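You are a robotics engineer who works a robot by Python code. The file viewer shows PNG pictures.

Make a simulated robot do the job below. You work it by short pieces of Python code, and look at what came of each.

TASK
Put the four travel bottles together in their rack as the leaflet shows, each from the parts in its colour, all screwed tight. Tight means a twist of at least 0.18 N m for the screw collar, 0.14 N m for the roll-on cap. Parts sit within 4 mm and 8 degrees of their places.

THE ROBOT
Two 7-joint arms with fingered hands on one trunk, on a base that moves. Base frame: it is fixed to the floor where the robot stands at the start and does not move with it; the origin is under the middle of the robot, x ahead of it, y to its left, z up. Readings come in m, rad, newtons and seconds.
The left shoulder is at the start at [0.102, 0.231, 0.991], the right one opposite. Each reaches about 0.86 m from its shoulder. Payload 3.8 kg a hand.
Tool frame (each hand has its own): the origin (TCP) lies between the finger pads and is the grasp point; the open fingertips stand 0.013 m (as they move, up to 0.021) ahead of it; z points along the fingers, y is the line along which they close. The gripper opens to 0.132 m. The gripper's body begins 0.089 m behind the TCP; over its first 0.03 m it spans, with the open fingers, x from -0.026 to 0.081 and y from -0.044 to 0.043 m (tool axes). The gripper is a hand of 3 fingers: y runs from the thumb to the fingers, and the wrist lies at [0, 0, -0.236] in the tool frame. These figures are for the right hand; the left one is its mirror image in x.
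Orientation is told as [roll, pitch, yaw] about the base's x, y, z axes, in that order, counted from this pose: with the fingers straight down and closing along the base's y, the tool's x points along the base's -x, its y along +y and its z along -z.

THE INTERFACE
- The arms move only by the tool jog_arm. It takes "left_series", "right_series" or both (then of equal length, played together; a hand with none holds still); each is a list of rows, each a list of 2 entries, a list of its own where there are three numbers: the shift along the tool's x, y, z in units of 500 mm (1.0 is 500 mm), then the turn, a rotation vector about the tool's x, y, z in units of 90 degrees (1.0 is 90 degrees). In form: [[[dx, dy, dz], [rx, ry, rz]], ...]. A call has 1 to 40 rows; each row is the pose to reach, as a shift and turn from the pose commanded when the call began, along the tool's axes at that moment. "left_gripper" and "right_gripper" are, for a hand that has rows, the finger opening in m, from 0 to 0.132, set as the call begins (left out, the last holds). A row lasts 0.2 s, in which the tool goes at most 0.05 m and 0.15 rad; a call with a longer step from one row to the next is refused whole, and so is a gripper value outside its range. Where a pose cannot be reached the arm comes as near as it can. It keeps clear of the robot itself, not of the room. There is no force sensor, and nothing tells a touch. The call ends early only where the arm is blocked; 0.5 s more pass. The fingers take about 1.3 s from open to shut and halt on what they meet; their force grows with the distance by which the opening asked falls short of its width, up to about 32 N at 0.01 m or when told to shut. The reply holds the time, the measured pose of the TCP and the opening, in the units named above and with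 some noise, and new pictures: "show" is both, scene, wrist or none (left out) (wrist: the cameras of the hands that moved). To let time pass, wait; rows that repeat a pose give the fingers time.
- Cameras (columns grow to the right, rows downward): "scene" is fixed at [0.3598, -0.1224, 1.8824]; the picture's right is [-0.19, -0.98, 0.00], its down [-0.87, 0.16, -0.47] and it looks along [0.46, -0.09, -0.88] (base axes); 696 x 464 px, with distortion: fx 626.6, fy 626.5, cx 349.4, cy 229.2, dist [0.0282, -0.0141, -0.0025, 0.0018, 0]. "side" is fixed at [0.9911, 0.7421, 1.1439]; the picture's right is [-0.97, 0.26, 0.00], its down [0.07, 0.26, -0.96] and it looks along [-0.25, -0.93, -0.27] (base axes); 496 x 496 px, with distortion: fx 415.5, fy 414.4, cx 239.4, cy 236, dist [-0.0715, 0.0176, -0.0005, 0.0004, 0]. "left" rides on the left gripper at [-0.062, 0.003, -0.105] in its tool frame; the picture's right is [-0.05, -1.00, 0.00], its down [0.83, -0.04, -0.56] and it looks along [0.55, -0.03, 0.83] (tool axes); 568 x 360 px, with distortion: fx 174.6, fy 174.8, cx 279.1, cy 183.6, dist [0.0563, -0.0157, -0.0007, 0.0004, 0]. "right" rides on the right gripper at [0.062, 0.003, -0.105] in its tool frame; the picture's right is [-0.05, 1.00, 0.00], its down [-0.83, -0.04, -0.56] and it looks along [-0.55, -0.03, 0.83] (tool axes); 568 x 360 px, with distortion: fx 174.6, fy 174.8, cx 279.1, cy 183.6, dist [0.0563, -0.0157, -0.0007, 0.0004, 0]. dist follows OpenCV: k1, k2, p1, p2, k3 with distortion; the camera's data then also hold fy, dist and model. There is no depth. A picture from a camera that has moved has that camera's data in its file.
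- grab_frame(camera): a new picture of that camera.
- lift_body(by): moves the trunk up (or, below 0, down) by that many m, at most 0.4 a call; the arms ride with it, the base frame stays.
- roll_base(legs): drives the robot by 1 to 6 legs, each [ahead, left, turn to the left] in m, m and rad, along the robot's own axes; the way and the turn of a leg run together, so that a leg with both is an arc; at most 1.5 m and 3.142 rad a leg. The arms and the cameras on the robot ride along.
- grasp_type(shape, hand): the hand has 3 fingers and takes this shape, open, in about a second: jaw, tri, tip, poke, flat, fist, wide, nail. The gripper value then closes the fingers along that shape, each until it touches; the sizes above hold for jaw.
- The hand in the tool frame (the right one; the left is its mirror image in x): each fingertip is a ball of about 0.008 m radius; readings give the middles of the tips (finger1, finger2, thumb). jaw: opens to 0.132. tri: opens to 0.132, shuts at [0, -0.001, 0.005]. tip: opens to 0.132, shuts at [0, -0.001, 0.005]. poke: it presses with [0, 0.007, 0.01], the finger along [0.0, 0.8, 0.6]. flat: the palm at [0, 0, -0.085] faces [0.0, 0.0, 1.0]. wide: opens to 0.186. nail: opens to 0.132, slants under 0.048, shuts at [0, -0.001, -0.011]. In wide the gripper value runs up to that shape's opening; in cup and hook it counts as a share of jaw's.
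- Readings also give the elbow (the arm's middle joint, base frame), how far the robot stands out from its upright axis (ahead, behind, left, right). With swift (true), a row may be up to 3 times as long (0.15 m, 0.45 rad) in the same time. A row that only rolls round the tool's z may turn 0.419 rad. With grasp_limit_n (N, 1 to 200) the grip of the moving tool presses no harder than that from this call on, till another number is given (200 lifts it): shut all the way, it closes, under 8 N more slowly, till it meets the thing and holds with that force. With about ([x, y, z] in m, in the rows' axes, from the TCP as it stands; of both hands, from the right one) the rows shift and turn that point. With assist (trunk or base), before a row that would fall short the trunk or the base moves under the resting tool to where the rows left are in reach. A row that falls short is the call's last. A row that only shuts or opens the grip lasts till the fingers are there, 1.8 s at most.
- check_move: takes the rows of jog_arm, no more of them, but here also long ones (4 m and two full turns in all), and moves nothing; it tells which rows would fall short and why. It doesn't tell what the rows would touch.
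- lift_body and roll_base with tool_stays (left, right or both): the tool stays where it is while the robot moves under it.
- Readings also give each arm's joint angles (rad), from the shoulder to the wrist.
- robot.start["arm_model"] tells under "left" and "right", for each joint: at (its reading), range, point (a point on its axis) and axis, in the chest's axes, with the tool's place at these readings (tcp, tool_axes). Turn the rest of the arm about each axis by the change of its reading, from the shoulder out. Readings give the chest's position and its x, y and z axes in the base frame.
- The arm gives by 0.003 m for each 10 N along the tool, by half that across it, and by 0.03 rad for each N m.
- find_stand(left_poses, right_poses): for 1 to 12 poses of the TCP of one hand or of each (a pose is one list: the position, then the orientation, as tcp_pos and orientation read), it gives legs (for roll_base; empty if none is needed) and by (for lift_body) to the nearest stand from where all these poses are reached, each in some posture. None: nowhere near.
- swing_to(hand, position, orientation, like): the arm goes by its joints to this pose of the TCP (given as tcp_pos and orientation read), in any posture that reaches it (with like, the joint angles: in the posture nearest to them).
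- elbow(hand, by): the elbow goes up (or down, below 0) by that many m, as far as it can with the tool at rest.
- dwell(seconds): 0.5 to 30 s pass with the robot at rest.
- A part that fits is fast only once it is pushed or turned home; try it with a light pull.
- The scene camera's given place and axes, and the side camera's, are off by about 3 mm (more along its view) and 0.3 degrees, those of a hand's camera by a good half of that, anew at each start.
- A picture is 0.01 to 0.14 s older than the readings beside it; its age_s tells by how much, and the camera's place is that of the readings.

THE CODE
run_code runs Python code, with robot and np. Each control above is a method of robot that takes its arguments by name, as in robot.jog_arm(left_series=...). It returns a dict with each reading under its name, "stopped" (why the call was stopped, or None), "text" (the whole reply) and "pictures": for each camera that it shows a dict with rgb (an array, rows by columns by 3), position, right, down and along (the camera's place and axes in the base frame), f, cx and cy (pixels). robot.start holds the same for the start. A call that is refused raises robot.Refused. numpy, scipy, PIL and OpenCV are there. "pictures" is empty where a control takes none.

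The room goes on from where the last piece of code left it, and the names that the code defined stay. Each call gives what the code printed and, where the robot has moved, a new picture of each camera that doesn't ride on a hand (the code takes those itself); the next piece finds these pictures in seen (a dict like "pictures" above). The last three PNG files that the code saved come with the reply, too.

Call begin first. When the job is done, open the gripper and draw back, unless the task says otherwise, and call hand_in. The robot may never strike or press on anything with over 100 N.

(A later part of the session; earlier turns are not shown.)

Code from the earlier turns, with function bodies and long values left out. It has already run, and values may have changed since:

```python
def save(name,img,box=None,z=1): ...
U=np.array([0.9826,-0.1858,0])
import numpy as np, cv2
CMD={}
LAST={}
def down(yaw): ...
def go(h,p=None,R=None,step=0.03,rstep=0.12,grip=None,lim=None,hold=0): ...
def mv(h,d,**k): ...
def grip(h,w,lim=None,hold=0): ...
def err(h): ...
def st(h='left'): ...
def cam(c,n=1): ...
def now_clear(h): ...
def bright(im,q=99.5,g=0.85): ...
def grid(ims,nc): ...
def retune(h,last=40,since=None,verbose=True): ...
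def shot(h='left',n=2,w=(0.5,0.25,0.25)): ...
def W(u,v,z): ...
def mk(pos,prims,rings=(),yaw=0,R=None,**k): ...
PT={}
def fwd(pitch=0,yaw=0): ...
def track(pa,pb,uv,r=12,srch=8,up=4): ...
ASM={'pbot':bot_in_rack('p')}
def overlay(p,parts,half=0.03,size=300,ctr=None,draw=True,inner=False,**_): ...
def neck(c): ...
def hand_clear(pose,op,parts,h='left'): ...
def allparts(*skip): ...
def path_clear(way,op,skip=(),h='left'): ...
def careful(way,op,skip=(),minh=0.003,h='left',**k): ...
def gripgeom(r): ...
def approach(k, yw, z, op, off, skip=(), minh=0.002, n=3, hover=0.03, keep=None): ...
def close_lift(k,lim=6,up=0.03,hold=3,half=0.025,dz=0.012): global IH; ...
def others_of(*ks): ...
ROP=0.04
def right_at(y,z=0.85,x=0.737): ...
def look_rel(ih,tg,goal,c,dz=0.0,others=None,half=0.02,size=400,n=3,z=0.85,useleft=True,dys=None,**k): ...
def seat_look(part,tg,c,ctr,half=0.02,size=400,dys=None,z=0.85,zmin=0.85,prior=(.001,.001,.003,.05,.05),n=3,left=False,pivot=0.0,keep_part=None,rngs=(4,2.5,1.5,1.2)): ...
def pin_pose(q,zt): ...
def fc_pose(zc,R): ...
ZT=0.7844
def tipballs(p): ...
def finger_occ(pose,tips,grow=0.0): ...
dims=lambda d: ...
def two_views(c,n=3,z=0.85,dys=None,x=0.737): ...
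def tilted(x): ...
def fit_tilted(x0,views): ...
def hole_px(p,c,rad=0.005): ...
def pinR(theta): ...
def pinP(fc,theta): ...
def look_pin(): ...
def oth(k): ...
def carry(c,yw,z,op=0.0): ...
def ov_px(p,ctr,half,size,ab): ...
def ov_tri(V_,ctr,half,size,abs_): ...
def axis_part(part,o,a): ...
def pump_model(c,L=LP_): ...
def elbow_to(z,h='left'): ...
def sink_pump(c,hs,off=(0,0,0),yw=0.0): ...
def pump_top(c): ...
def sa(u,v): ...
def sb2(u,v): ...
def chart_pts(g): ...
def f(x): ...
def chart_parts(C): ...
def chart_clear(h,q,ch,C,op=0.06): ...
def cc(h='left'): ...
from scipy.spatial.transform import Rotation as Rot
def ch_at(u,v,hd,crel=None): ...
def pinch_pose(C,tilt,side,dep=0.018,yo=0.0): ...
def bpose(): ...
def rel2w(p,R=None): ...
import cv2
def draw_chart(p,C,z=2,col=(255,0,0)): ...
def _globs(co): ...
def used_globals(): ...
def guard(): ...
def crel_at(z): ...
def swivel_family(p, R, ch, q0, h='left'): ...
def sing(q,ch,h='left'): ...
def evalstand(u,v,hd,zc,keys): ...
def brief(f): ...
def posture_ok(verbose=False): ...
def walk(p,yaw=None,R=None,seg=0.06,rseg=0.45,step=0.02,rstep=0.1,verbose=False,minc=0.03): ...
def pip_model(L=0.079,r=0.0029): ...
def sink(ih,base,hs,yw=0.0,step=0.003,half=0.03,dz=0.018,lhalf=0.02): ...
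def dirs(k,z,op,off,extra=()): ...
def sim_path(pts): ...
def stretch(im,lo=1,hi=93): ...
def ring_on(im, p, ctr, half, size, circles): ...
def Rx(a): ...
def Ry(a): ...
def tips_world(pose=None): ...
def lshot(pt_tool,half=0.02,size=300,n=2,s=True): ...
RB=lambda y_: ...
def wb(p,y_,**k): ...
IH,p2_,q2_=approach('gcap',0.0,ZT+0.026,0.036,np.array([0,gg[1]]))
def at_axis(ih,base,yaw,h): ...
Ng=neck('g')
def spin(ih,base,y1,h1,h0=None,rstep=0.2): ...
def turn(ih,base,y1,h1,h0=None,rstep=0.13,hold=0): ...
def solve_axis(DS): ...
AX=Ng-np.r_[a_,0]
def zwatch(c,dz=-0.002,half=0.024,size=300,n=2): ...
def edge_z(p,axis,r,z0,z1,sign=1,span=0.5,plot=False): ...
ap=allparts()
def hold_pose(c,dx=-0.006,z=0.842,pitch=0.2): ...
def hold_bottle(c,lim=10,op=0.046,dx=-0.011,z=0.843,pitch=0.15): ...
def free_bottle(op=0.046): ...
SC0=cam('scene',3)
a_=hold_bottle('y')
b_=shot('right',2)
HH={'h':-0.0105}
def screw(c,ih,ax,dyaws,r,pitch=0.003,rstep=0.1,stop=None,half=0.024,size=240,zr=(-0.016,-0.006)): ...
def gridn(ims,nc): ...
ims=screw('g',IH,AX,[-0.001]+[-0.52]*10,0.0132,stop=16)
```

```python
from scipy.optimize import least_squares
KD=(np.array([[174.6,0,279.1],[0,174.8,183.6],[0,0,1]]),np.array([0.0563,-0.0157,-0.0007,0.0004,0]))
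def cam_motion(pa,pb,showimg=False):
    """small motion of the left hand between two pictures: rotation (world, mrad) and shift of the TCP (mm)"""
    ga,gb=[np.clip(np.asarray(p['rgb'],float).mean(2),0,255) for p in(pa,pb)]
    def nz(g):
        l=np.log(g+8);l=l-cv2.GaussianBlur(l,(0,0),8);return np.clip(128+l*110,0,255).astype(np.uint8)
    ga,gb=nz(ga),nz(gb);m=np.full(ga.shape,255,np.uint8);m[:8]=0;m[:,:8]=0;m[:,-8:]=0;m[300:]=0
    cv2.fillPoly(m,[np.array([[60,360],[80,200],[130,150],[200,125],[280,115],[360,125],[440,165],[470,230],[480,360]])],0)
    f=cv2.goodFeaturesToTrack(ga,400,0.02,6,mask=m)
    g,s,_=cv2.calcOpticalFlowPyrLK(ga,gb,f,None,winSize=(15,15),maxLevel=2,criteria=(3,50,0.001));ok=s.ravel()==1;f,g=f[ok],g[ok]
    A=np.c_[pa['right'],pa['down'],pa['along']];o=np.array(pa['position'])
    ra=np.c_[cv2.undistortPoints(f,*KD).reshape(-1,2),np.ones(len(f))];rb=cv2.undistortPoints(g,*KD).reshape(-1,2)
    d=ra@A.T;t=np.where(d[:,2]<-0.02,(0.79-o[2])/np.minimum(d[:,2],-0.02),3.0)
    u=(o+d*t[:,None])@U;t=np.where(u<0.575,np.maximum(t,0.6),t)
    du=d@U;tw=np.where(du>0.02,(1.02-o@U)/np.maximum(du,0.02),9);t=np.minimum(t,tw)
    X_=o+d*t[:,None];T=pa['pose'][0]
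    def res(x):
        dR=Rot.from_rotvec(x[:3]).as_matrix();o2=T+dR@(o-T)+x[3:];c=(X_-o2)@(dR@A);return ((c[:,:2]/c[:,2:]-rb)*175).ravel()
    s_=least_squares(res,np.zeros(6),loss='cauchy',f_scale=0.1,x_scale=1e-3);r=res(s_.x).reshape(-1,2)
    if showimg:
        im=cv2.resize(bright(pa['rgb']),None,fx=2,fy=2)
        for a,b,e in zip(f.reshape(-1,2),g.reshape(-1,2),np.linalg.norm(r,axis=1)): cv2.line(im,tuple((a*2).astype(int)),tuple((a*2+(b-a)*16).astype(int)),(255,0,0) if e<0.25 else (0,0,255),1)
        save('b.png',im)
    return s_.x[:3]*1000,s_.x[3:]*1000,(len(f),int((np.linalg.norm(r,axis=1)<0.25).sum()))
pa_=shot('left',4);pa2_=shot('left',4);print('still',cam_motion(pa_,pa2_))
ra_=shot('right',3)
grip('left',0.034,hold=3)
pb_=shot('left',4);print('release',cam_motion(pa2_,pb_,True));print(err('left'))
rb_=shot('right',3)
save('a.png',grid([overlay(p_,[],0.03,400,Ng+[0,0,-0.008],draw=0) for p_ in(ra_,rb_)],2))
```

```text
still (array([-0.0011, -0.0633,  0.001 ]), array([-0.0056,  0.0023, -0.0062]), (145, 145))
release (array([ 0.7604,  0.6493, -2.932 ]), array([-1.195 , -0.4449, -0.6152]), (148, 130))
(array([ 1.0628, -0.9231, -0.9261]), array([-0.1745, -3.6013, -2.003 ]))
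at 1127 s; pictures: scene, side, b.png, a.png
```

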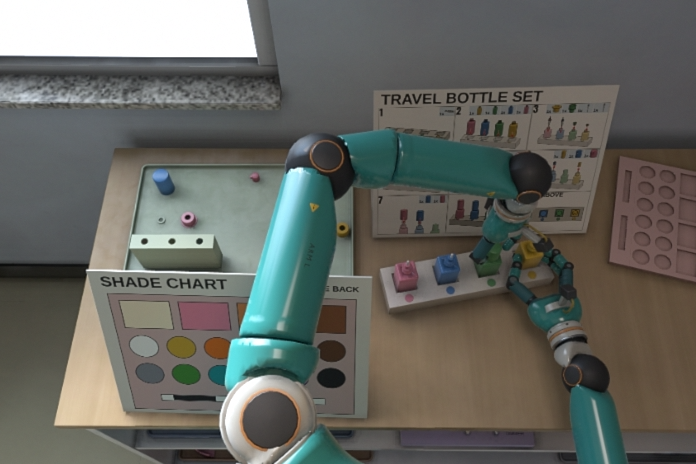

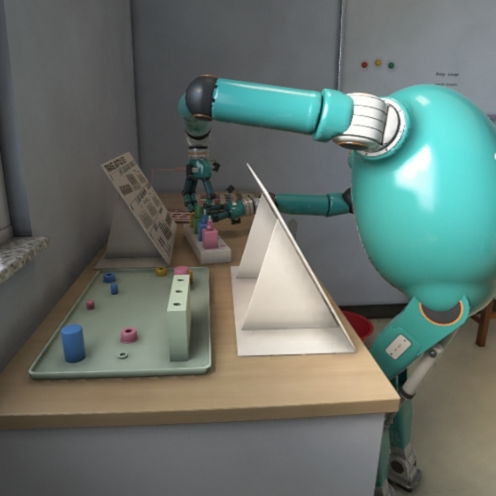

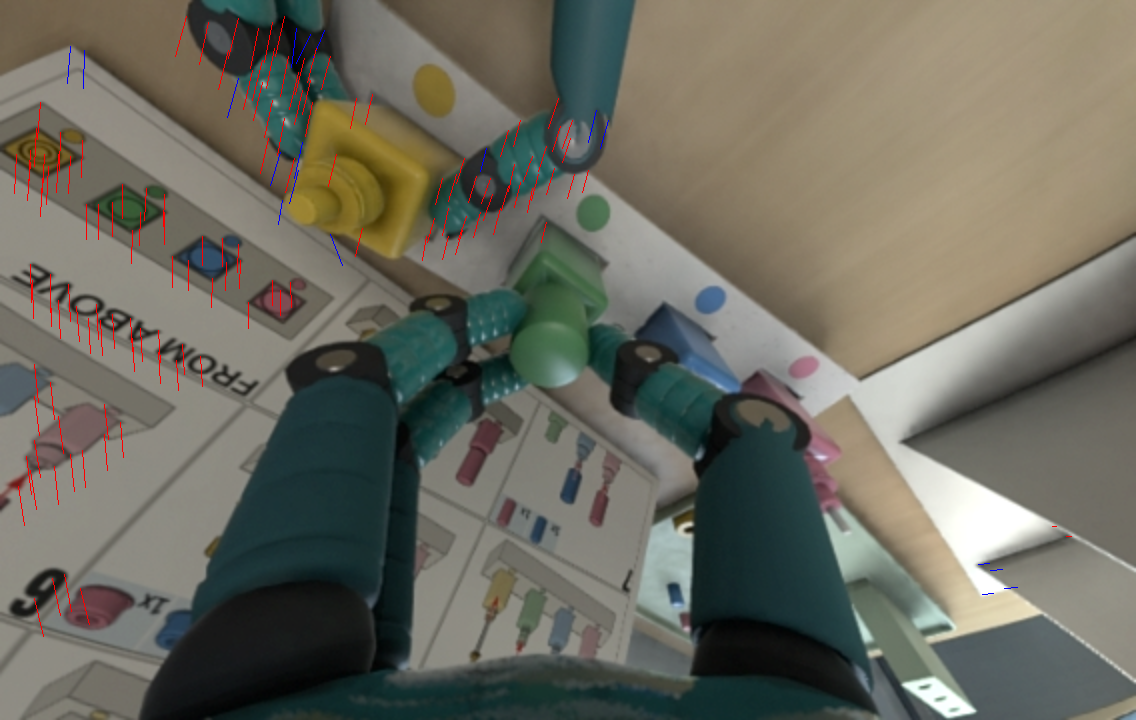

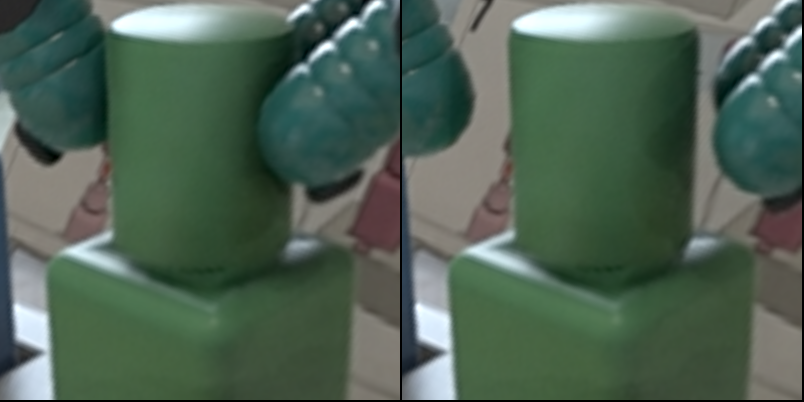

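```python
AX=AX+np.array([0.0013,0.0005,0])
def tighten(c,ih,ax,r,lim,dy,op,h=None,rstep=0.06,pitch=0.003):
    """grip, turn clockwise by dy, release; returns the torque from the wrist's spring-back"""
    grip('left',0.0,lim=lim,hold=3);t0=np.array(LAST['r']['left_fingertips'])*1000
    h1=HH['h']+pitch*dy/(2*np.pi);turn(ih,ax,LAST['yaw']+dy,h1,h0=HH['h'],rstep=rstep);HH['h']=h1
    t1=np.array(LAST['r']['left_fingertips'])*1000;pa=shot('left',2);ra=shot('right',2);eR=err('right')[0]
    grip('left',op,hold=2);pb=shot('left',2)
    w,t,n=cam_motion(pa,pb);N_=neck(c);z_,s_=edge_z(shot('right',2),N_,r,N_[2]-0.016,N_[2]-0.008)
    print('lim',lim,'yaw %.2f'%LAST['yaw'],'torque %.3f'%(-w[2]/30),'rot',w.round(1),'shift',t.round(2),n,'edge %.2f'%((z_-N_[2])*1000),'tips',t1.round(1).tolist(),'R',eR.round(1))
    return -w[2]/30,t,overlay(ra,[],0.026,240,N_+[0,0,-0.008],draw=0)
HH['h']=-0.0125
turn(IH,AX,1.5,HH['h']);posture_ok(True)
ims=[]
for k_ in range(4):
    tq,sh,i_=tighten('g',IH,AX,0.0132,20,-0.35,0.032);ims.append(i_)
    if tq>0.28: break
save('a.png',gridn(ims,4))
```

```text
q [ 2.09  1.08 -1.9   1.52 -1.21  1.18  1.64] elb z 1.227 (0.105, 'upper')
lim 20 yaw 1.15 torque 0.498 rot [  1.1  -0.4 -14.9] shift [ 0.22  0.67 -0.11] (155, 105) edge -14.83 tips [[-12.4, 16.8, 5.0], [12.4, 16.9, 5.6], [0.1, -17.2, 4.1]] R [0.1 2.  0. ]
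at 1139 s; pictures: scene, side, a.png
```

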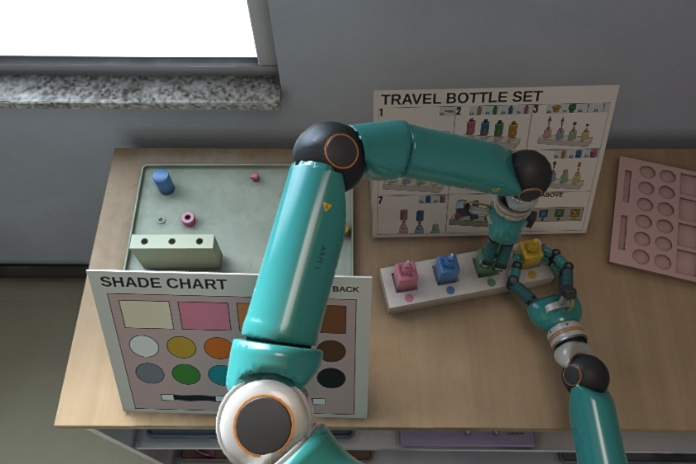

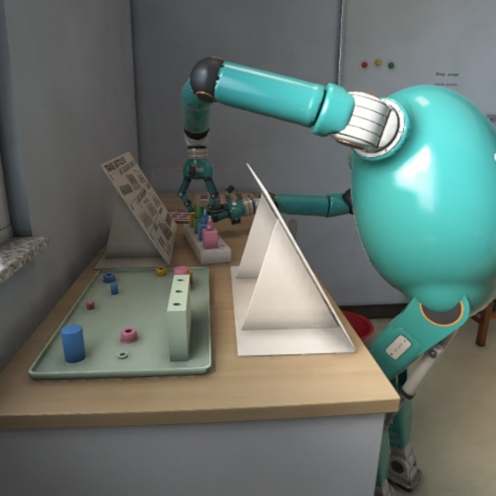

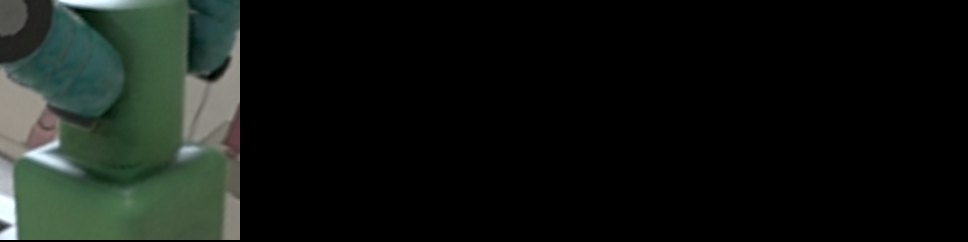

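```python
guard()
grip('left',0.038,lim=200)
mv('left',[0,0,0.03],step=0.008)
walk(np.r_[CMD['left'][0][:2],0.96],0.0)
free_bottle()
ASM['gcap']=mk(np.r_[Ng[:2],Ng[2]-0.013],[('cyl',0.0132,0,0.0305)],nl=8,col='g');ASM.pop('ball',None)
gg=gripgeom(0.0122);OFFC=np.array([0.0,gg[1]])
for k_ in('bcol','pcol','ycol'): print(k_,[d_ for d_ in dirs(k_,ZT+0.016,0.030,OFFC) if d_[1]>(2 if k_!='ycol' else -3)])
go('right',np.array([0.70,-0.50,0.87]),fwd(0,0),step=0.03)
walk(W(0.87,-0.10,0.965),0.0)
SC1=cam('scene',3)
save('a.png',np.hstack([p_['rgb'][225:325,370:565] for p_ in(SC0,SC1)]),None,3)
print([np.round(track(SC0,SC1,uv_p,r=7),2) for uv_p in[(409,298),(450,290),(388,305)]])
```

```text
q [ 2.12  1.13 -1.74  1.5  -1.22  1.38  0.14] elb z 1.241 (0.112, 'upper')
bcol [(-180, 5.4, 'rimR'), (-30, 3.5, 'rimB'), (-15, 9.0, 'rimB'), (0, 10.2, 'rimR'), (15, 11.5, 'sill'), (30, 6.2, 'rimB'), (120, 2.9, 'rimB'), (135, 5.9, 'rimR'), (150, 5.2, 'rimR'), (165, 5.9, 'rimR'), (180, 5.4, 'rimR')]
pcol [(-180, 14.8, 'ring'), (-165, 18.4, 'blk'), (-150, 22.9, 'blk'), (-135, 19.9, 'blk'), (-120, 13.9, 'blk'), (-105, 11.1, 'blk'), (-90, 11.9, 'blk'), (-75, 16.1, 'blk'), (-60, 17.7, 'ring'), (-45, 13.3, 'ring'), (-30, 11.8, 'ring'), (-15, 13.9, 'ring'), (0, 12.2, 'ring'), (15, 12.2, 'ring'), (30, 15.6, 'ring'), (45, 17.3, 'blk'), (60, 14.5, 'blk'), (75, 15.0, 'blk'), (90, 14.4, 'blk'), (105, 15.3, 'blk'), (120, 14.5, 'bcap'), (135, 20.2, 'bcap'), (150, 16.6, 'ring'), (165, 13.6, 'ring'), (180, 14.8, 'ring')]
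ycol [(-90, -2.3, 'rimR'), (-30, -2.3, 'rimR'), (-15, -1.2, 'rimR'), (0, -1.5, 'rimR'), (60, -2.2, 'rimR')]
  q [ 2.09  1.76 -1.73  2.   -1.31  1.42  0.02] elb z 1.238 (0.085, 'hand')
Traceback (most recent call last):
  File "code163", line 13, in <module>
    print([np.round(track(SC0,SC1,uv_p,r=7),2) for uv_p in[(409,298),(450,290),(388,305)]])
           ~~~~~~~~^^^^^^^^^^^^^^^^^^^^^^^^^^^
ValueError: setting an array element with a sequence. The requested array has an inhomogeneous shape after 1 dimensions. The detected shape was (2,) + inhomogeneous part.
at 1154 s; pictures: scene, side, a.png
```

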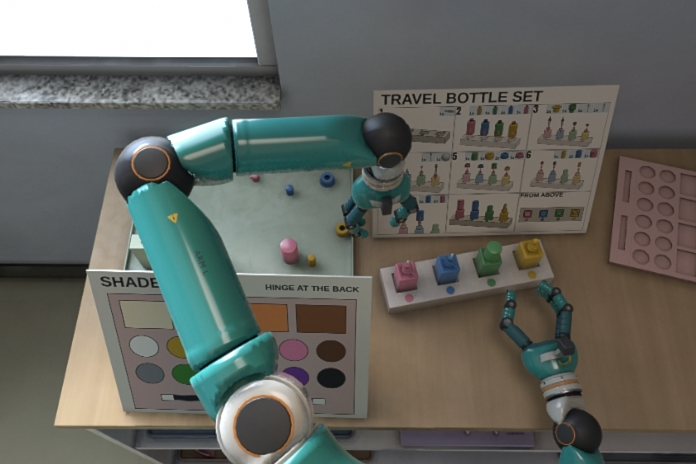

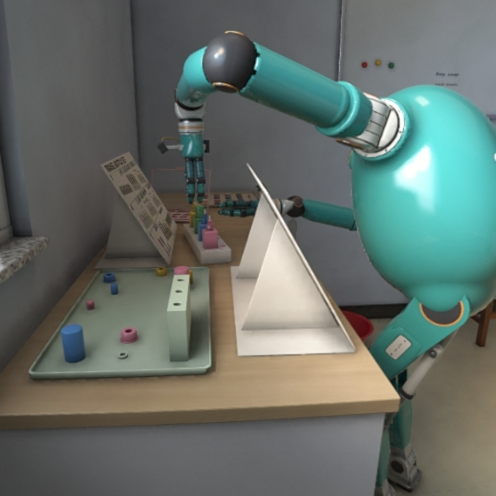

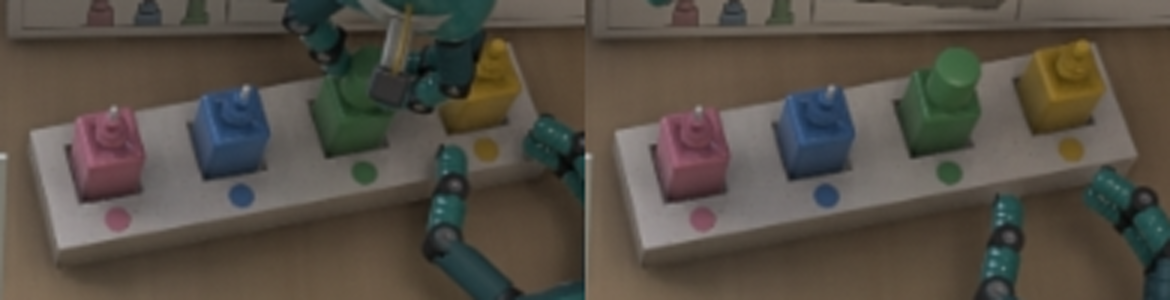

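```python
print([track(SC0,SC1,uv_p,r=7)[0] for uv_p in[(409,298),(450,290),(388,305)]])
grip('left',0.032)
walk(W(0.92,0.0,0.94),0.0)
walk(W(1.0,0.0,0.86),0.0)
Pc=PT['bcol']['pos']
print(path_clear([(np.r_[Pc[:2],0.835],down(0.0)),(np.r_[Pc[:2],0.80],down(0.0))],0.031,('bcol',),'left'))
walk(np.r_[(Pc-down(0)@np.r_[OFFC,0])[:2],0.832],0.0)
IH,p2_,q2_=approach('bcol',0.0,ZT+0.016,0.031,OFFC)
posture_ok(True)
ims=[overlay(p2_,[q2_],0.028,500,q2_['pos']+[0,0,0.008],draw=d_) for d_ in(0,1)]
save('a.png',grid(ims,2))
```

```text
[array([0., 0.]), array([0., 0.]), array([0., 0.])]
  q [ 1.97  1.97 -1.75  1.91 -1.34  1.38 -0.3 ] elb z 1.226 (0.115, 'upper')
  q [ 1.78  1.75 -1.83  1.54 -1.27  1.16 -0.52] elb z 1.211 (0.094, 'upper')
(0.011, 'rimR')
  q [ 1.67  1.53 -1.8   1.12 -1.12  1.16 -0.76] elb z 1.177 (0.069, 'upper')
clear (0.0201, 'sill')
Traceback (most recent call last):
  File "code164", line 8, in <module>
    IH,p2_,q2_=approach('bcol',0.0,ZT+0.016,0.031,OFFC)
               ~~~~~~~~^^^^^^^^^^^^^^^^^^^^^^^^^^^^^^^^
IndexError: string index out of range
at 1162 s; pictures: scene, side
```

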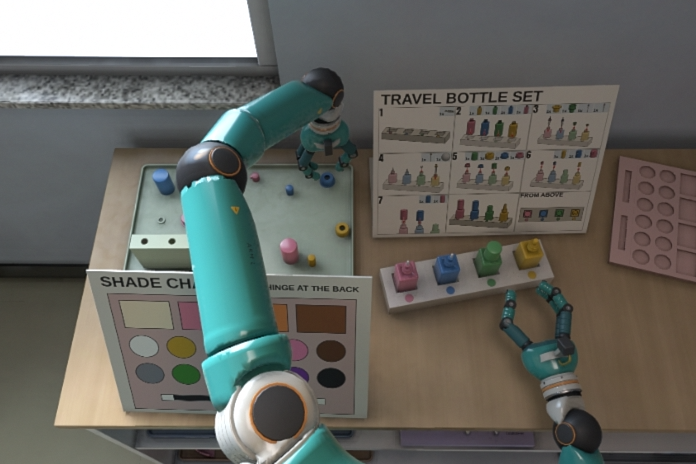

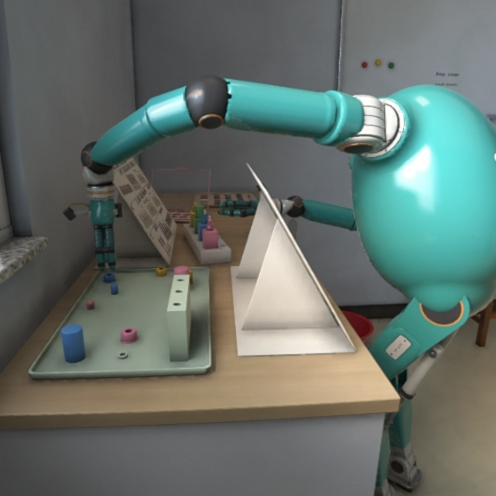

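```python
for k_ in('pcol','bcol','ycol'): PT[k_]['col']=k_[0]*len(PT[k_]['prims'])+'*'*len(PT[k_]['rings'])
IH,p2_,q2_=approach('bcol',0.0,ZT+0.016,0.031,OFFC)
posture_ok(True)
ims=[overlay(p2_,[q2_],0.028,500,q2_['pos']+[0,0,0.008],draw=d_) for d_ in(0,1)]
save('a.png',grid(ims,2))
```

```text
clear (0.0201, 'sill')
hover [-0.81  0.02] ([106], 0.11)
clear (0.0096, 'rimR')
in tool [ 0.77  1.11 16.82] ([91], 0.16) err [-0.4  0.1  0.5]
  q [ 1.6   1.49 -1.8   1.09 -1.1   1.09 -0.78] elb z 1.16 (0.058, 'upper')
at 1164 s; pictures: scene, side, a.png
```

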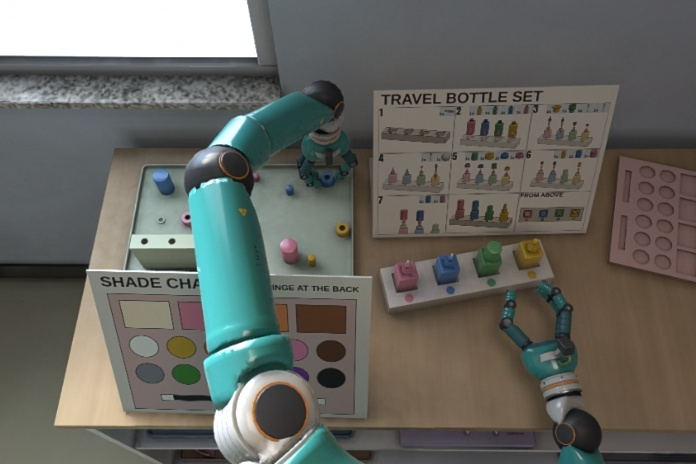

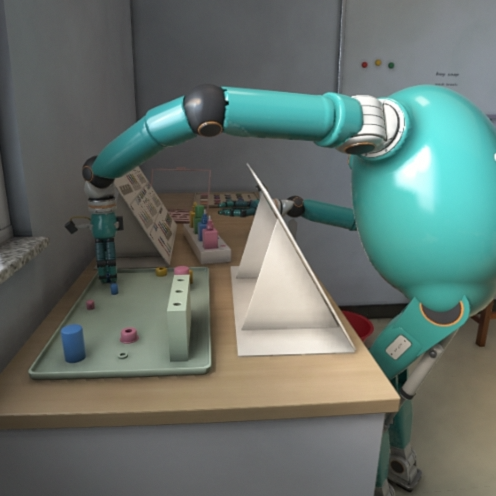

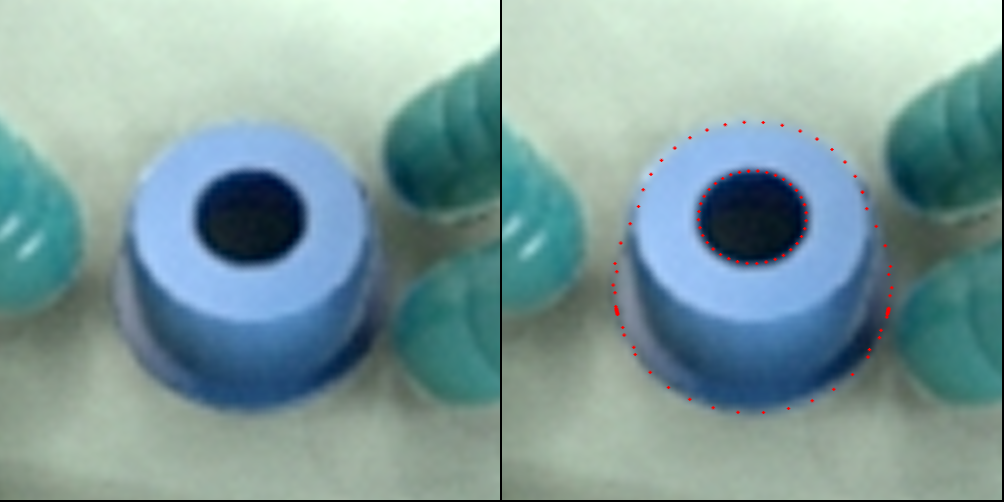

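```python
mv('left',[0,0,-0.0007]);IH['pos']=IH['pos']-np.array([0,0,0.0007])
ims=close_lift('bcol',lim=12,up=0.03,dz=0.010)
save('a.png',grid(ims,4))
```

```text
open 0.0187 [[-0.0112, 0.0167, 0.005], [0.0126, 0.0175, 0.0052], [0.0003, -0.0167, 0.004]] 1165.8
open 0.0187 [[-0.0112, 0.0167, 0.005], [0.0126, 0.0175, 0.0052], [0.0003, -0.0167, 0.004]]
shift [-1.06  0.13  0.2  -2.69  1.03 -0.  ] ([60], 0.23)
IH [ 1.07  1.58 15.91] [0.27 2.75]
at 1168 s; pictures: scene, side, a.png
```

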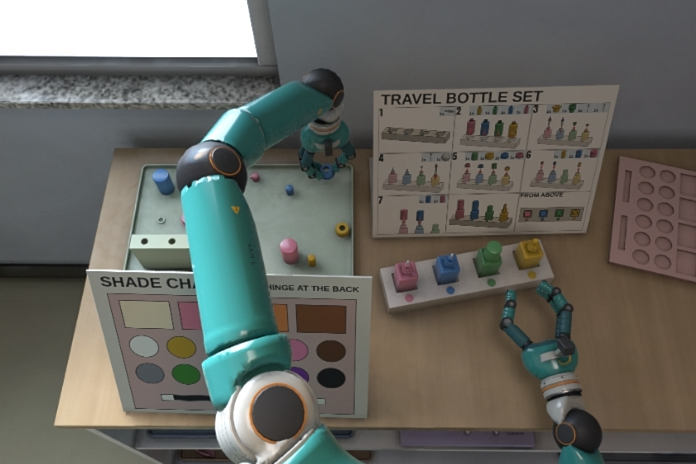

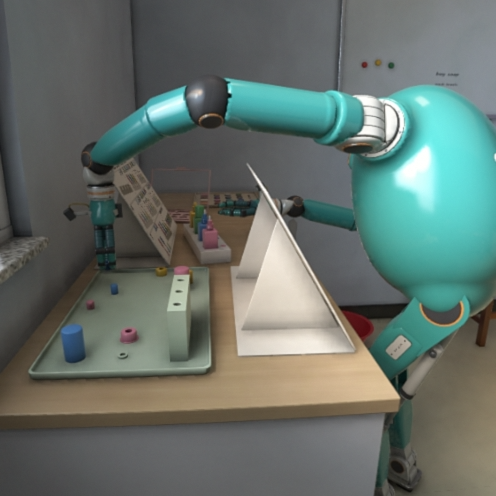

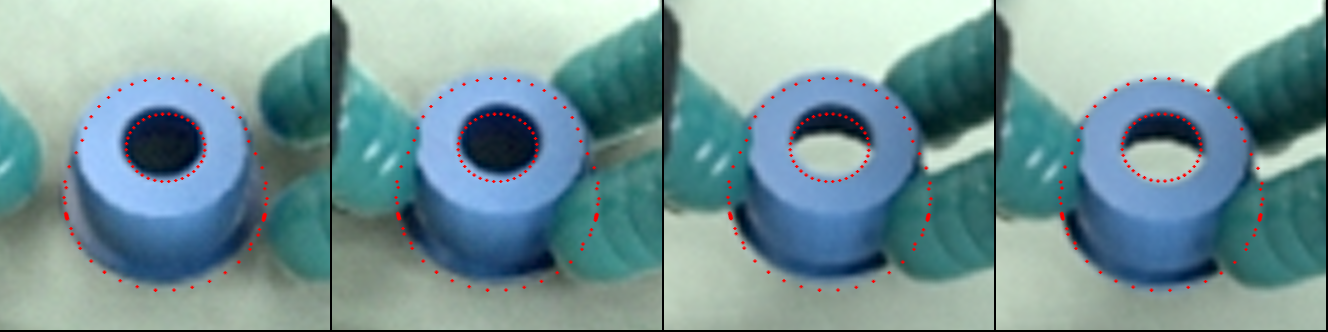

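```python
guard()
PT.pop('bcol',None)
walk(W(1.0,0.0,0.86),0.0);walk(W(0.92,0.0,0.94),0.0);walk(W(0.86,-0.12,0.96),0.0)
IH['R']=down(0).T;IH['pos']=np.array([0.0004,0.0015,0.0155])
def align(c,ih,tgk,h,yaws=(0,2.6),half=0.03,size=300,zmin=0.835):
    N_=neck(c);DS={};ims=[];tg=[ASM[k] for k in tgk]
    for y_ in yaws:
        turn(ih,N_,y_,h,hold=1)
        d_,i2=look_rel(ih,tg,N_+[0,0,h],c,half=half,size=size,useleft=False,others=others_of(*tgk));DS[y_]=d_;ims+=i2
    return DS,ims
Nb=neck('b')
walk(np.r_[at_axis(IH,Nb,0,0)[0][:2],0.96],0.0)
walk(at_axis(IH,Nb,0,0.030)[0],0.0);retune('left')
walk(at_axis(IH,Nb,0,0.016)[0],0.0,step=0.005)
DS,ims=align('b',IH,('bbot','bpump'),0.016,yaws=(0,1.3,2.6))
a_,b_=solve_axis(DS);save('a.png',grid(ims,2));posture_ok(True);print(now_clear('left'))
```

```text
q [ 1.77  1.75 -1.81  1.55 -1.28  1.16 -0.52] elb z 1.208 (0.094, 'upper')
  q [ 1.89  1.98 -1.66  1.91 -1.34  1.38 -0.3 ] elb z 1.227 (0.115, 'upper')
  q [ 2.02  1.7  -1.65  2.   -1.32  1.42  0.09] elb z 1.235 (0.08, 'hand')
  q [ 2.04  1.36 -1.64  1.8  -1.3   1.41  0.22] elb z 1.236 (0.11, 'upper')
  q [ 1.97  1.35 -1.65  1.82 -1.35  1.33  0.24] elb z 1.221 (0.101, 'upper')
retune left 40 [ 0.77 -0.26  0.39] [-0.3  0.9  2.9]
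  q [ 1.95  1.34 -1.66  1.82 -1.37  1.31  0.24] elb z 1.216 (0.097, 'upper')
offset [-0.56 -0.13  0.14] corr [-0.7  -0.28  0.48  0.25  0.04  0.95 -1.96 -0.2  -0.24] ([89, 26, 44, 67, 29, 56], 0.18) err [-0.4  0.  -0.2]
offset [ 0.7   0.43 -0.09] corr [ 0.33 -0.03  0.26 -0.2  -0.84 -0.66 -0.52  0.85  0.05] ([26, 23, 60, 63, 26, 60], 0.2) err [ 1.1  0.8 -0.6]
offset [0.42 0.34 0.09] corr [ 0.25 -0.02 -0.14 -0.4   0.31  0.2  -1.65 -0.4   0.56] ([31, 26, 54, 88, 28, 58], 0.18) err [-1.2 -0.2  0.3]
axis [-0.0016  0.3894] in hand [ 0.2355 -0.4472] res [ 0.32  0.08 -0.33 -0.39  0.01  0.31]
  q [ 2.08  1.34 -1.83  1.83 -1.32  1.24  2.82] elb z 1.233 (0.106, 'cam')
(0.099, 'chart', 'cam')
at 1190 s; pictures: scene, side, a.png
```

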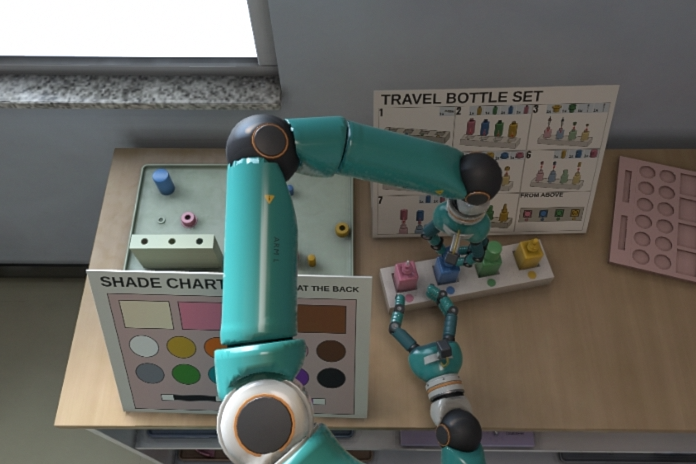

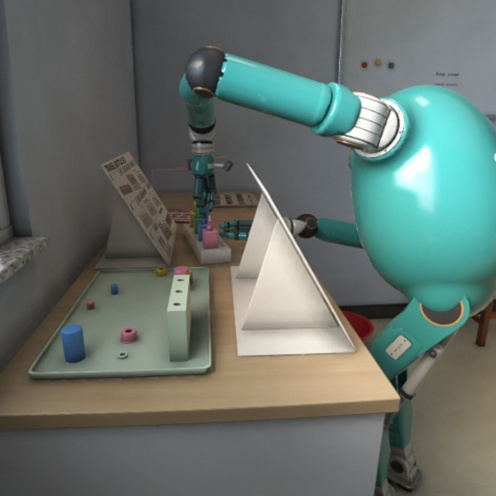

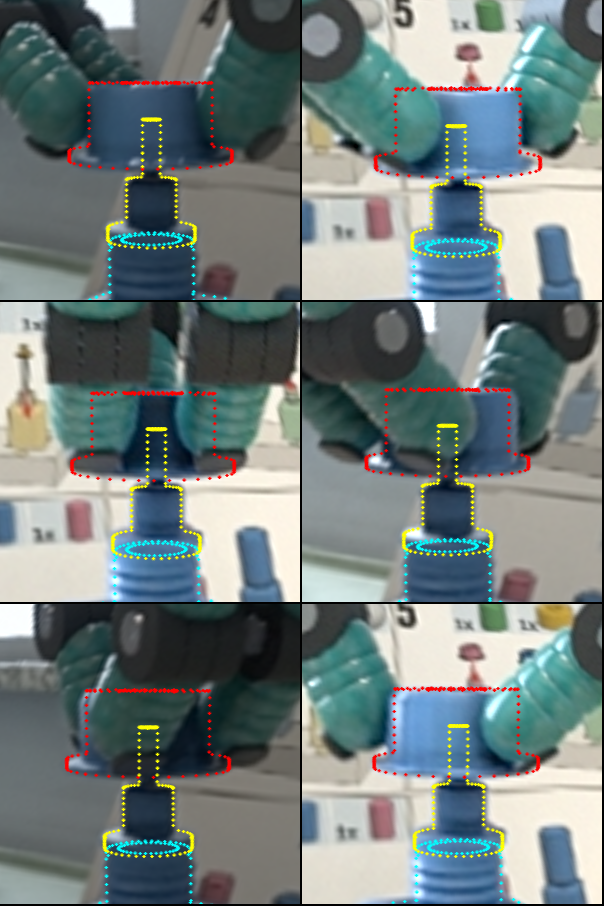

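```python
def lag_patch(p,pt,half=0.02,size=200):
    return np.asarray(overlay(p,[],half,size,pt,draw=0),np.float32)
def lag_of(a,b,half=0.02,size=200,box=(0.15,0.85,0.1,0.62)):
    """shift (right, up) in mm of the held thing in patch b against patch a"""
    x0,x1,y0,y1=[int(v*size) for v in box];m=min(x0,y0,size-x1,size-y1)
    f=lambda im:np.log(cv2.GaussianBlur(im,(0,0),1.5)+8)
    r=cv2.matchTemplate(f(b),f(a)[y0:y1,x0:x1],cv2.TM_CCOEFF_NORMED);i,j=np.unravel_index(r.argmax(),r.shape)
    def sub(u,v,w): return 0.5*(u-w)/(u-2*v+w)
    di=sub(*r[i-1:i+2,j]) if 0<i<r.shape[0]-1 else 0;dj=sub(*r[i,j-1:j+2]) if 0<j<r.shape[1]-1 else 0
    s=2*half*1000/size;return np.array([(j+dj-x0)*s,-(i+di-y0)*s]),float(r.max())
def descend(c,ih,ax,hs,dzc=0.008,stop=1.1,half=0.026,size=240,ref=None,yaw=None,posef=None):
    ims=[];N_=neck(c);out=[]
    for h in hs:
        if posef is None: turn(ih,ax,LAST['yaw'],h,hold=1)
        else: go('left',*posef(h),step=0.002,hold=1)
        HH['h']=h;p_=shot('right',2);pt=np.r_[ax[:2],ax[2]+h+dzc];a=lag_patch(p_,pt)
        if ref is None: ref=a;acc=np.zeros(2)
        if not out: acc=np.zeros(2)
        l,q=lag_of(ref,a);acc=acc+l;ref=a;out.append(acc)
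        print('h %.1f'%(h*1000),'lag',acc.round(2),round(q,2),'err',err('left')[0].round(1),(np.array(LAST['r']['left_fingertips'])*1000).round(1).tolist())
        ims.append(overlay(p_,[],half,size,N_+[0,0,0.003],draw=0))
        if acc[1]>stop: break
    return ims
AX=Nb-np.r_[a_,0];IH['pos']=IH['pos']+np.r_[b_,0]
ims=descend('b',IH,AX,[0.012,0.008,0.005,0.003,0.001,-0.001,-0.0025,-0.004,-0.0055,-0.007,-0.0085,-0.010,-0.011])
save('a.png',gridn(ims,5))
```

```text
h 12.0 lag [0. 0.] 1.0 err [ 1.3 -1.  -0.1] [[-12.1, 17.1, 4.9], [12.5, 17.8, 5.2], [0.3, -18.2, 3.9]]
h 8.0 lag [-0.17  0.74] 0.98 err [ 1.  -0.   0.5] [[-12.1, 17.1, 4.9], [12.5, 17.8, 5.2], [0.3, -18.2, 3.9]]
h 5.0 lag [-0.22  0.56] 0.97 err [ 0.4 -0.6 -0.1] [[-12.1, 17.1, 4.9], [12.5, 17.8, 5.2], [0.3, -18.2, 3.9]]
h 3.0 lag [-0.28  0.1 ] 0.98 err [ 0.7  0.6 -0.1] [[-12.1, 17.1, 4.9], [12.5, 17.8, 5.2], [0.3, -18.2, 3.9]]
h 1.0 lag [-0.34 -0.06] 0.98 err [-0.7 -0.4 -0.8] [[-12.1, 17.1, 4.9], [12.5, 17.8, 5.2], [0.3, -18.2, 3.9]]
h -1.0 lag [-0.38 -0.19] 0.98 err [ 0.6 -0.2 -0.4] [[-12.1, 17.1, 4.9], [12.5, 17.8, 5.2], [0.3, -18.2, 3.9]]
h -2.5 lag [-0.21  0.14] 0.98 err [-0.8  0.3 -1.3] [[-12.1, 17.1, 4.9], [12.5, 17.8, 5.2], [0.3, -18.2, 3.9]]
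h -4.0 lag [-0.1   0.14] 0.97 err [-0.4 -1.5  0.5] [[-12.1, 17.1, 4.9], [12.5, 17.8, 5.2], [0.3, -18.2, 3.9]]
h -5.5 lag [-0.2   0.33] 0.91 err [-0.4  0.5  0.1] [[-12.1, 17.1, 4.9], [12.5, 17.8, 5.2], [0.3, -18.2, 3.9]]
h -7.0 lag [-0.17  0.76] 0.96 err [-0.6  0.2 -0.5] [[-12.0, 16.1, 4.1], [12.5, 17.8, 5.2], [0.3, -18.2, 3.9]]
h -8.5 lag [0.14 1.76] 0.97 err [-0.4 -0.2  1. ] [[-12.0, 16.1, 4.1], [12.5, 17.8, 5.2], [0.3, -18.2, 3.9]]
at 1197 s; pictures: scene, side, a.png
```

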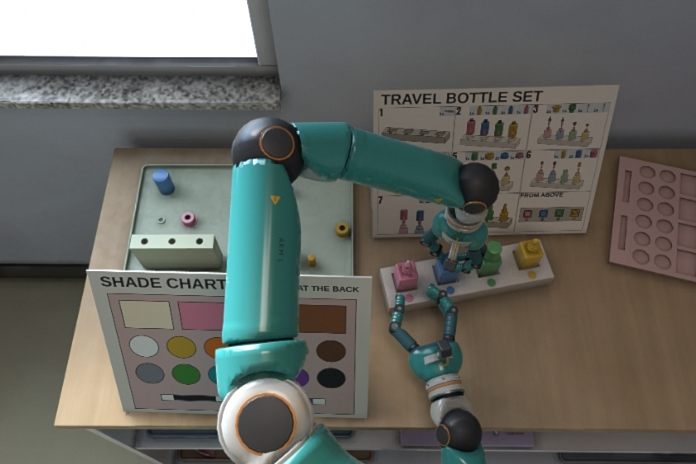

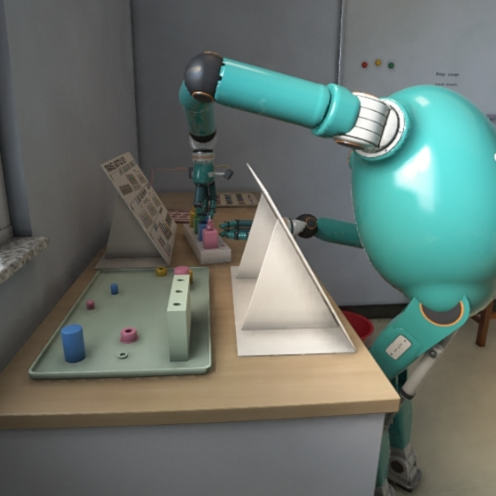

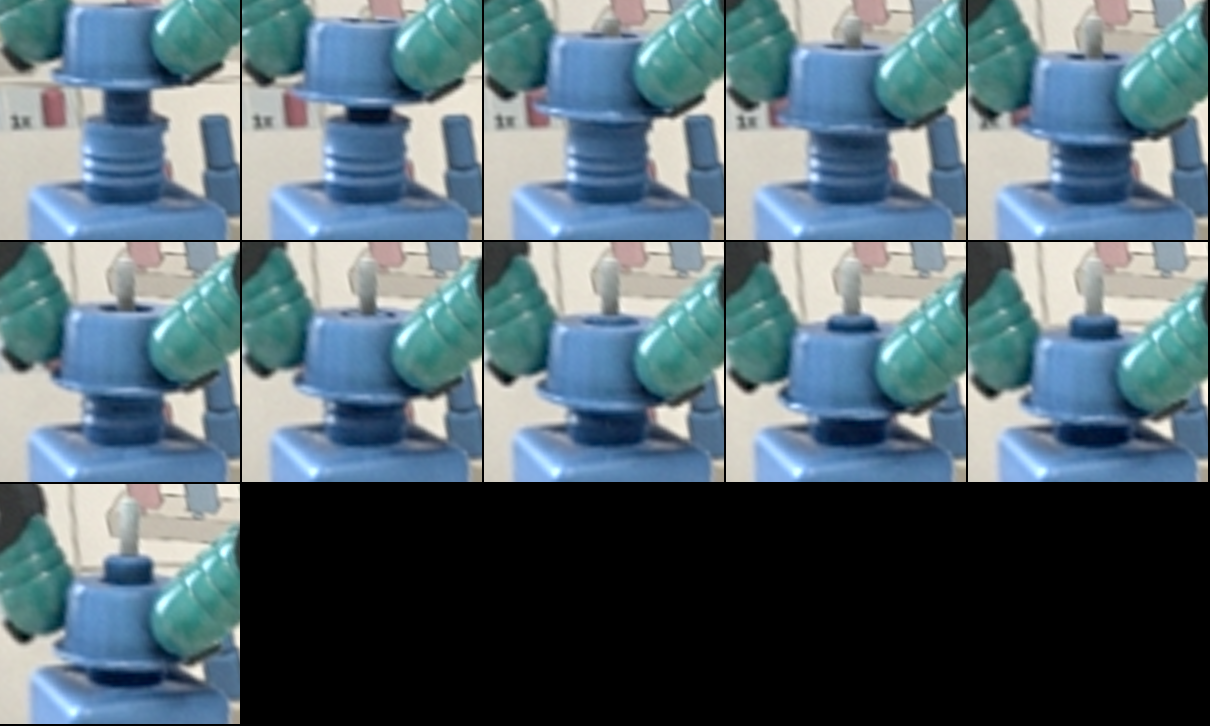

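```python
turn(IH,AX,2.6,-0.008);HH['h']=-0.008
right_at(-0.45,0.85)
a_=hold_bottle('g',op=0.044,dx=-0.013)
ims=screw('b',IH,AX,[-0.001]+[-0.52]*9,0.016,zr=(-0.016,-0.005))
save('a.png',gridn(ims,5));posture_ok(True)
```

```text
clear (0.0043, 'gbot')
(0.011, 'rack')
(0.0043, 'gbot')
right cmd [ 0.7751 -0.4583  0.843 ] ori [ 0.     1.421 -3.13 ] err mm [0.5 0.6 0.5] mrad [ 2. -0. -4.] open 0.0324 q [0.834, 0.007, -0.588, 1.414, 0.648, -0.386, 1.197] elb [0.2493, -0.4154, 0.8443]
[[0.0124, 0.0238, 0.0048], [-0.0113, 0.0255, 0.0043], [0.0004, -0.024, 0.0043]]
yaw 2.60 h -8.0 [-0.3 -0.   0.5] [ 4. -1. -5.] edge -8.64 tips [[-12.0, 16.1, 4.1], [12.5, 17.8, 5.2], [0.3, -18.2, 3.9]] R [0.5 0.6 0.5] q7 2.836
yaw 2.08 h -8.2 [ 0.  -0.6 -0.8] [ 3.  1. -0.] edge -8.51 tips [[-12.0, 16.1, 4.1], [12.5, 17.8, 5.2], [0.3, -18.2, 3.9]] R [0.3 0.8 0.3] q7 2.32
yaw 1.56 h -8.5 [-0.1  0.1 -1.3] [ 2.  4. -4.] edge -5.99 tips [[-12.0, 16.1, 4.1], [12.5, 17.8, 5.2], [0.3, -18.2, 3.9]] R [0.5 0.8 0.3] q7 1.798
yaw 1.04 h -8.7 [-0.2  0.3 -1.3] [ 4.  0. -4.] edge -8.62 tips [[-12.0, 16.1, 4.1], [11.8, 16.4, 5.1], [0.3, -18.2, 3.9]] R [0.3 0.9 0.3] q7 1.281
yaw 0.52 h -9.0 [-0.  -0.3 -0.9] [ 5.  1. -2.] edge -8.88 tips [[-12.0, 16.1, 4.1], [11.8, 16.4, 5.1], [0.3, -18.2, 3.9]] R [0.3 0.9 0.3] q7 0.763
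yaw -0.00 h -9.2 [ 0.4 -0.4 -0.6] [ 3. -2. -1.] edge -8.62 tips [[-12.0, 16.1, 4.1], [11.8, 16.4, 5.1], [0.3, -18.2, 3.9]] R [0.2 1.  0.2] q7 0.251
yaw -0.52 h -9.5 [ 0.9 -0.1 -0.3] [ 4.  0. -2.] edge -8.48 tips [[-12.0, 16.1, 4.1], [11.8, 16.4, 5.1], [0.3, -18.2, 3.9]] R [0.3 1.  0.3] q7 -0.269
yaw -1.04 h -9.7 [ 1.3  0.4 -0.4] [-1. -5. -2.] edge -6.22 tips [[-12.0, 16.1, 4.1], [11.8, 16.4, 5.1], [0.3, -18.2, 3.9]] R [0.4 1.  0.1] q7 -0.782
yaw -1.56 h -10.0 [-0.2 -0.3 -0.1] [-1. -3. -1.] edge -9.33 tips [[-12.0, 16.1, 4.1], [11.8, 16.4, 5.1], [0.3, -18.2, 3.9]] R [0.3 1.  0.2] q7 -1.295
yaw -2.08 h -10.2 [-0.2 -0.6  0.2] [ 1. -3. -0.] edge -9.44 tips [[-12.0, 16.1, 4.1], [11.8, 16.4, 5.1], [0.3, -18.2, 3.9]] R [0.3 1.  0.2] q7 -1.808
  q [ 1.86  1.33 -1.6   1.83 -1.44  1.29 -1.81] elb z 1.2 (0.082, 'upper')
at 1219 s; pictures: scene, side, a.png
```

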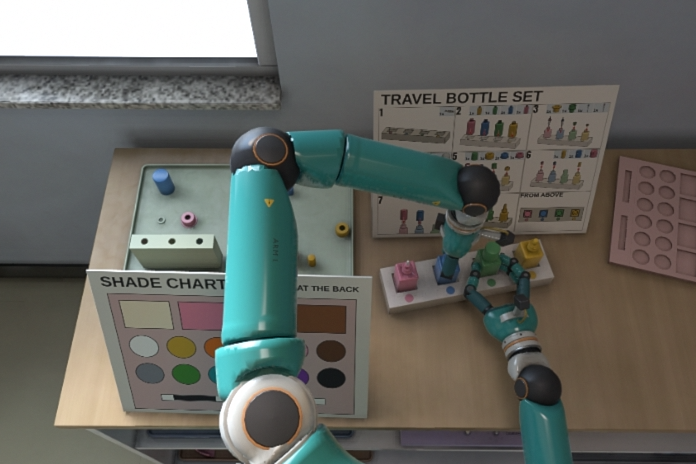

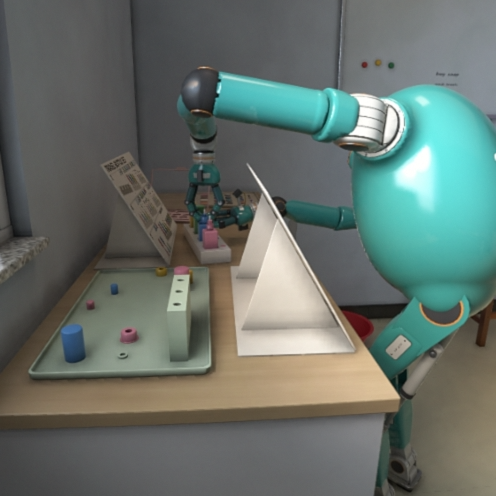

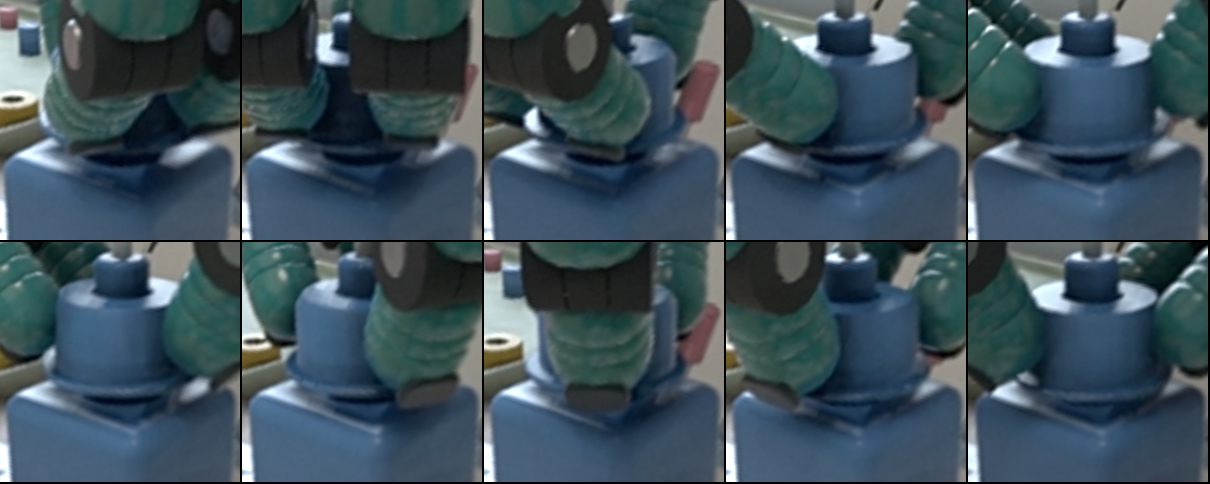

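```python
ims=[]
tq,sh,i_=tighten('b',IH,AX,0.016,13,-0.6,0.030,rstep=0.1);ims.append(i_)
if tq<0.28:
    turn(IH,AX,1.6,HH['h']);posture_ok(True)
    for k_ in range(6):
        tq,sh,i_=tighten('b',IH,AX,0.016,13,-0.5,0.030,rstep=0.08);ims.append(i_)
        if tq>0.26: break
save('a.png',gridn(ims,4))
```

```text
lim 13 yaw -2.68 torque 0.111 rot [-0.6  1.7 -3.3] shift [-1.54 -1.12  0.17] (146, 91) edge -9.80 tips [[-12.8, 18.3, 4.3], [11.8, 12.5, 3.8], [0.3, -18.2, 3.9]] R [0.5 1.1 0.3]
  q [ 1.99  1.33 -1.78  1.83 -1.38  1.21  1.84] elb z 1.219 (0.097, 'upper')
lim 13 yaw 1.10 torque 0.148 rot [-2.9 -1.7 -4.4] shift [ 0.26  1.47 -0.05] (134, 84) edge -10.19 tips [[-12.0, 17.6, 5.7], [11.9, 15.0, 3.6], [-0.2, -17.7, 3.6]] R [0.3 0.8 0.1]
lim 13 yaw 0.60 torque 0.322 rot [-1.1 -1.9 -9.6] shift [-0.25  0.05  0.1 ] (173, 158) edge -10.08 tips [[-12.3, 15.5, 5.0], [11.8, 18.3, 5.3], [-0.2, -18.3, 3.4]] R [0.2 0.9 0. ]
at 1240 s; pictures: scene, side, a.png
```

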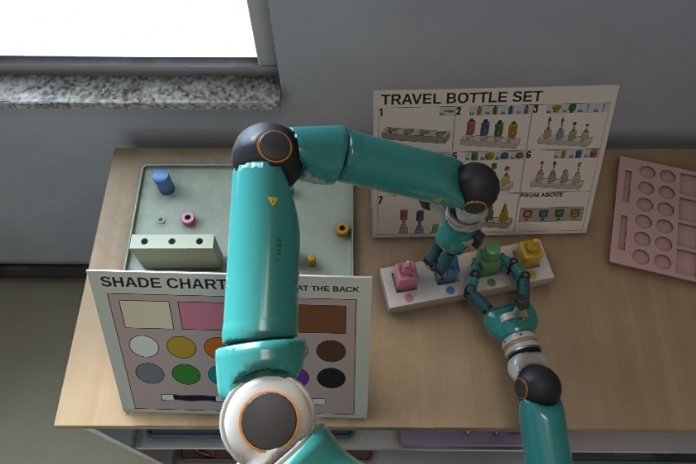

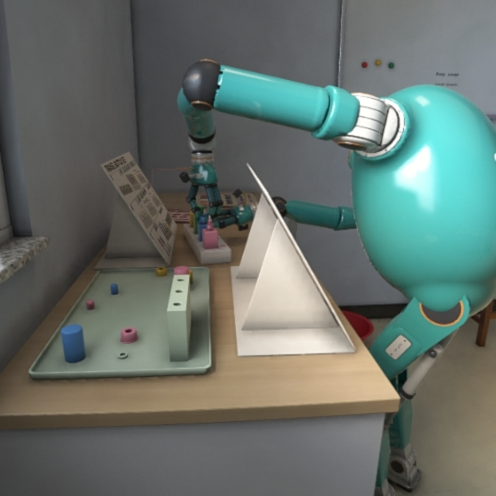

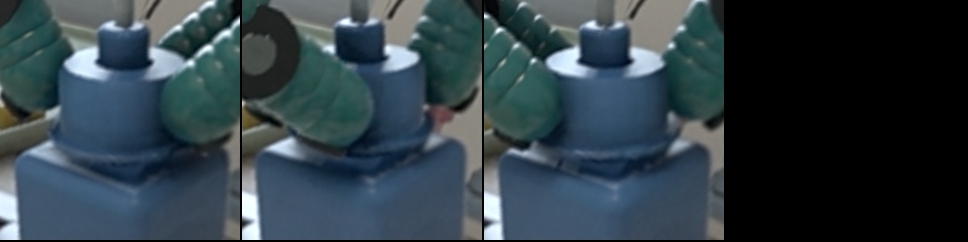

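```python
ims=[]
tq,sh,i_=tighten('b',IH,AX,0.016,16,-0.35,0.030,rstep=0.06,pitch=0);ims.append(i_)
TQ={'g':0.5,'b':tq}
grip('left',0.034,lim=200)
mv('left',[0,0,0.04],step=0.008)
walk(np.r_[CMD['left'][0][:2],0.96],0.0)
free_bottle()
def collar_model(c,z): return mk(np.r_[neck(c)[:2],z],[('cyl',0.0125,0.002,0.0158),('cyl',0.016,0,0.002)],nl=8,col=c+c)
ASM['bcol']=collar_model('b',Nb[2]-0.0095)
q_,i2=seat_look(ASM['bcol'],[ASM['bbot'],ASM['bpump']],'b',Nb+[0,0,0.0],half=0.028,size=300);ASM['bcol']=q_
save('a.png',gridn(i2,4))
```

```text
lim 16 yaw 0.25 torque 0.349 rot [ -0.9  -5.9 -10.5] shift [1.13 0.53 0.31] (128, 89) edge -10.12 tips [[-12.1, 17.8, 5.6], [11.6, 16.4, 4.3], [0.0, -16.9, 3.5]] R [0.2 0.9 0.1]
  q [ 2.06  1.37 -1.64  1.81 -1.29  1.42  0.22] elb z 1.238 (0.108, 'upper')
part at [  0.51   0.07 -10.79] axis [34.43  1.35] views [ 0.04 -0.35  0.33 -0.36 -0.08  0.48] ([68, 4, 71, 66, 6, 72], 0.16)
at 1255 s; pictures: scene, side, a.png
```

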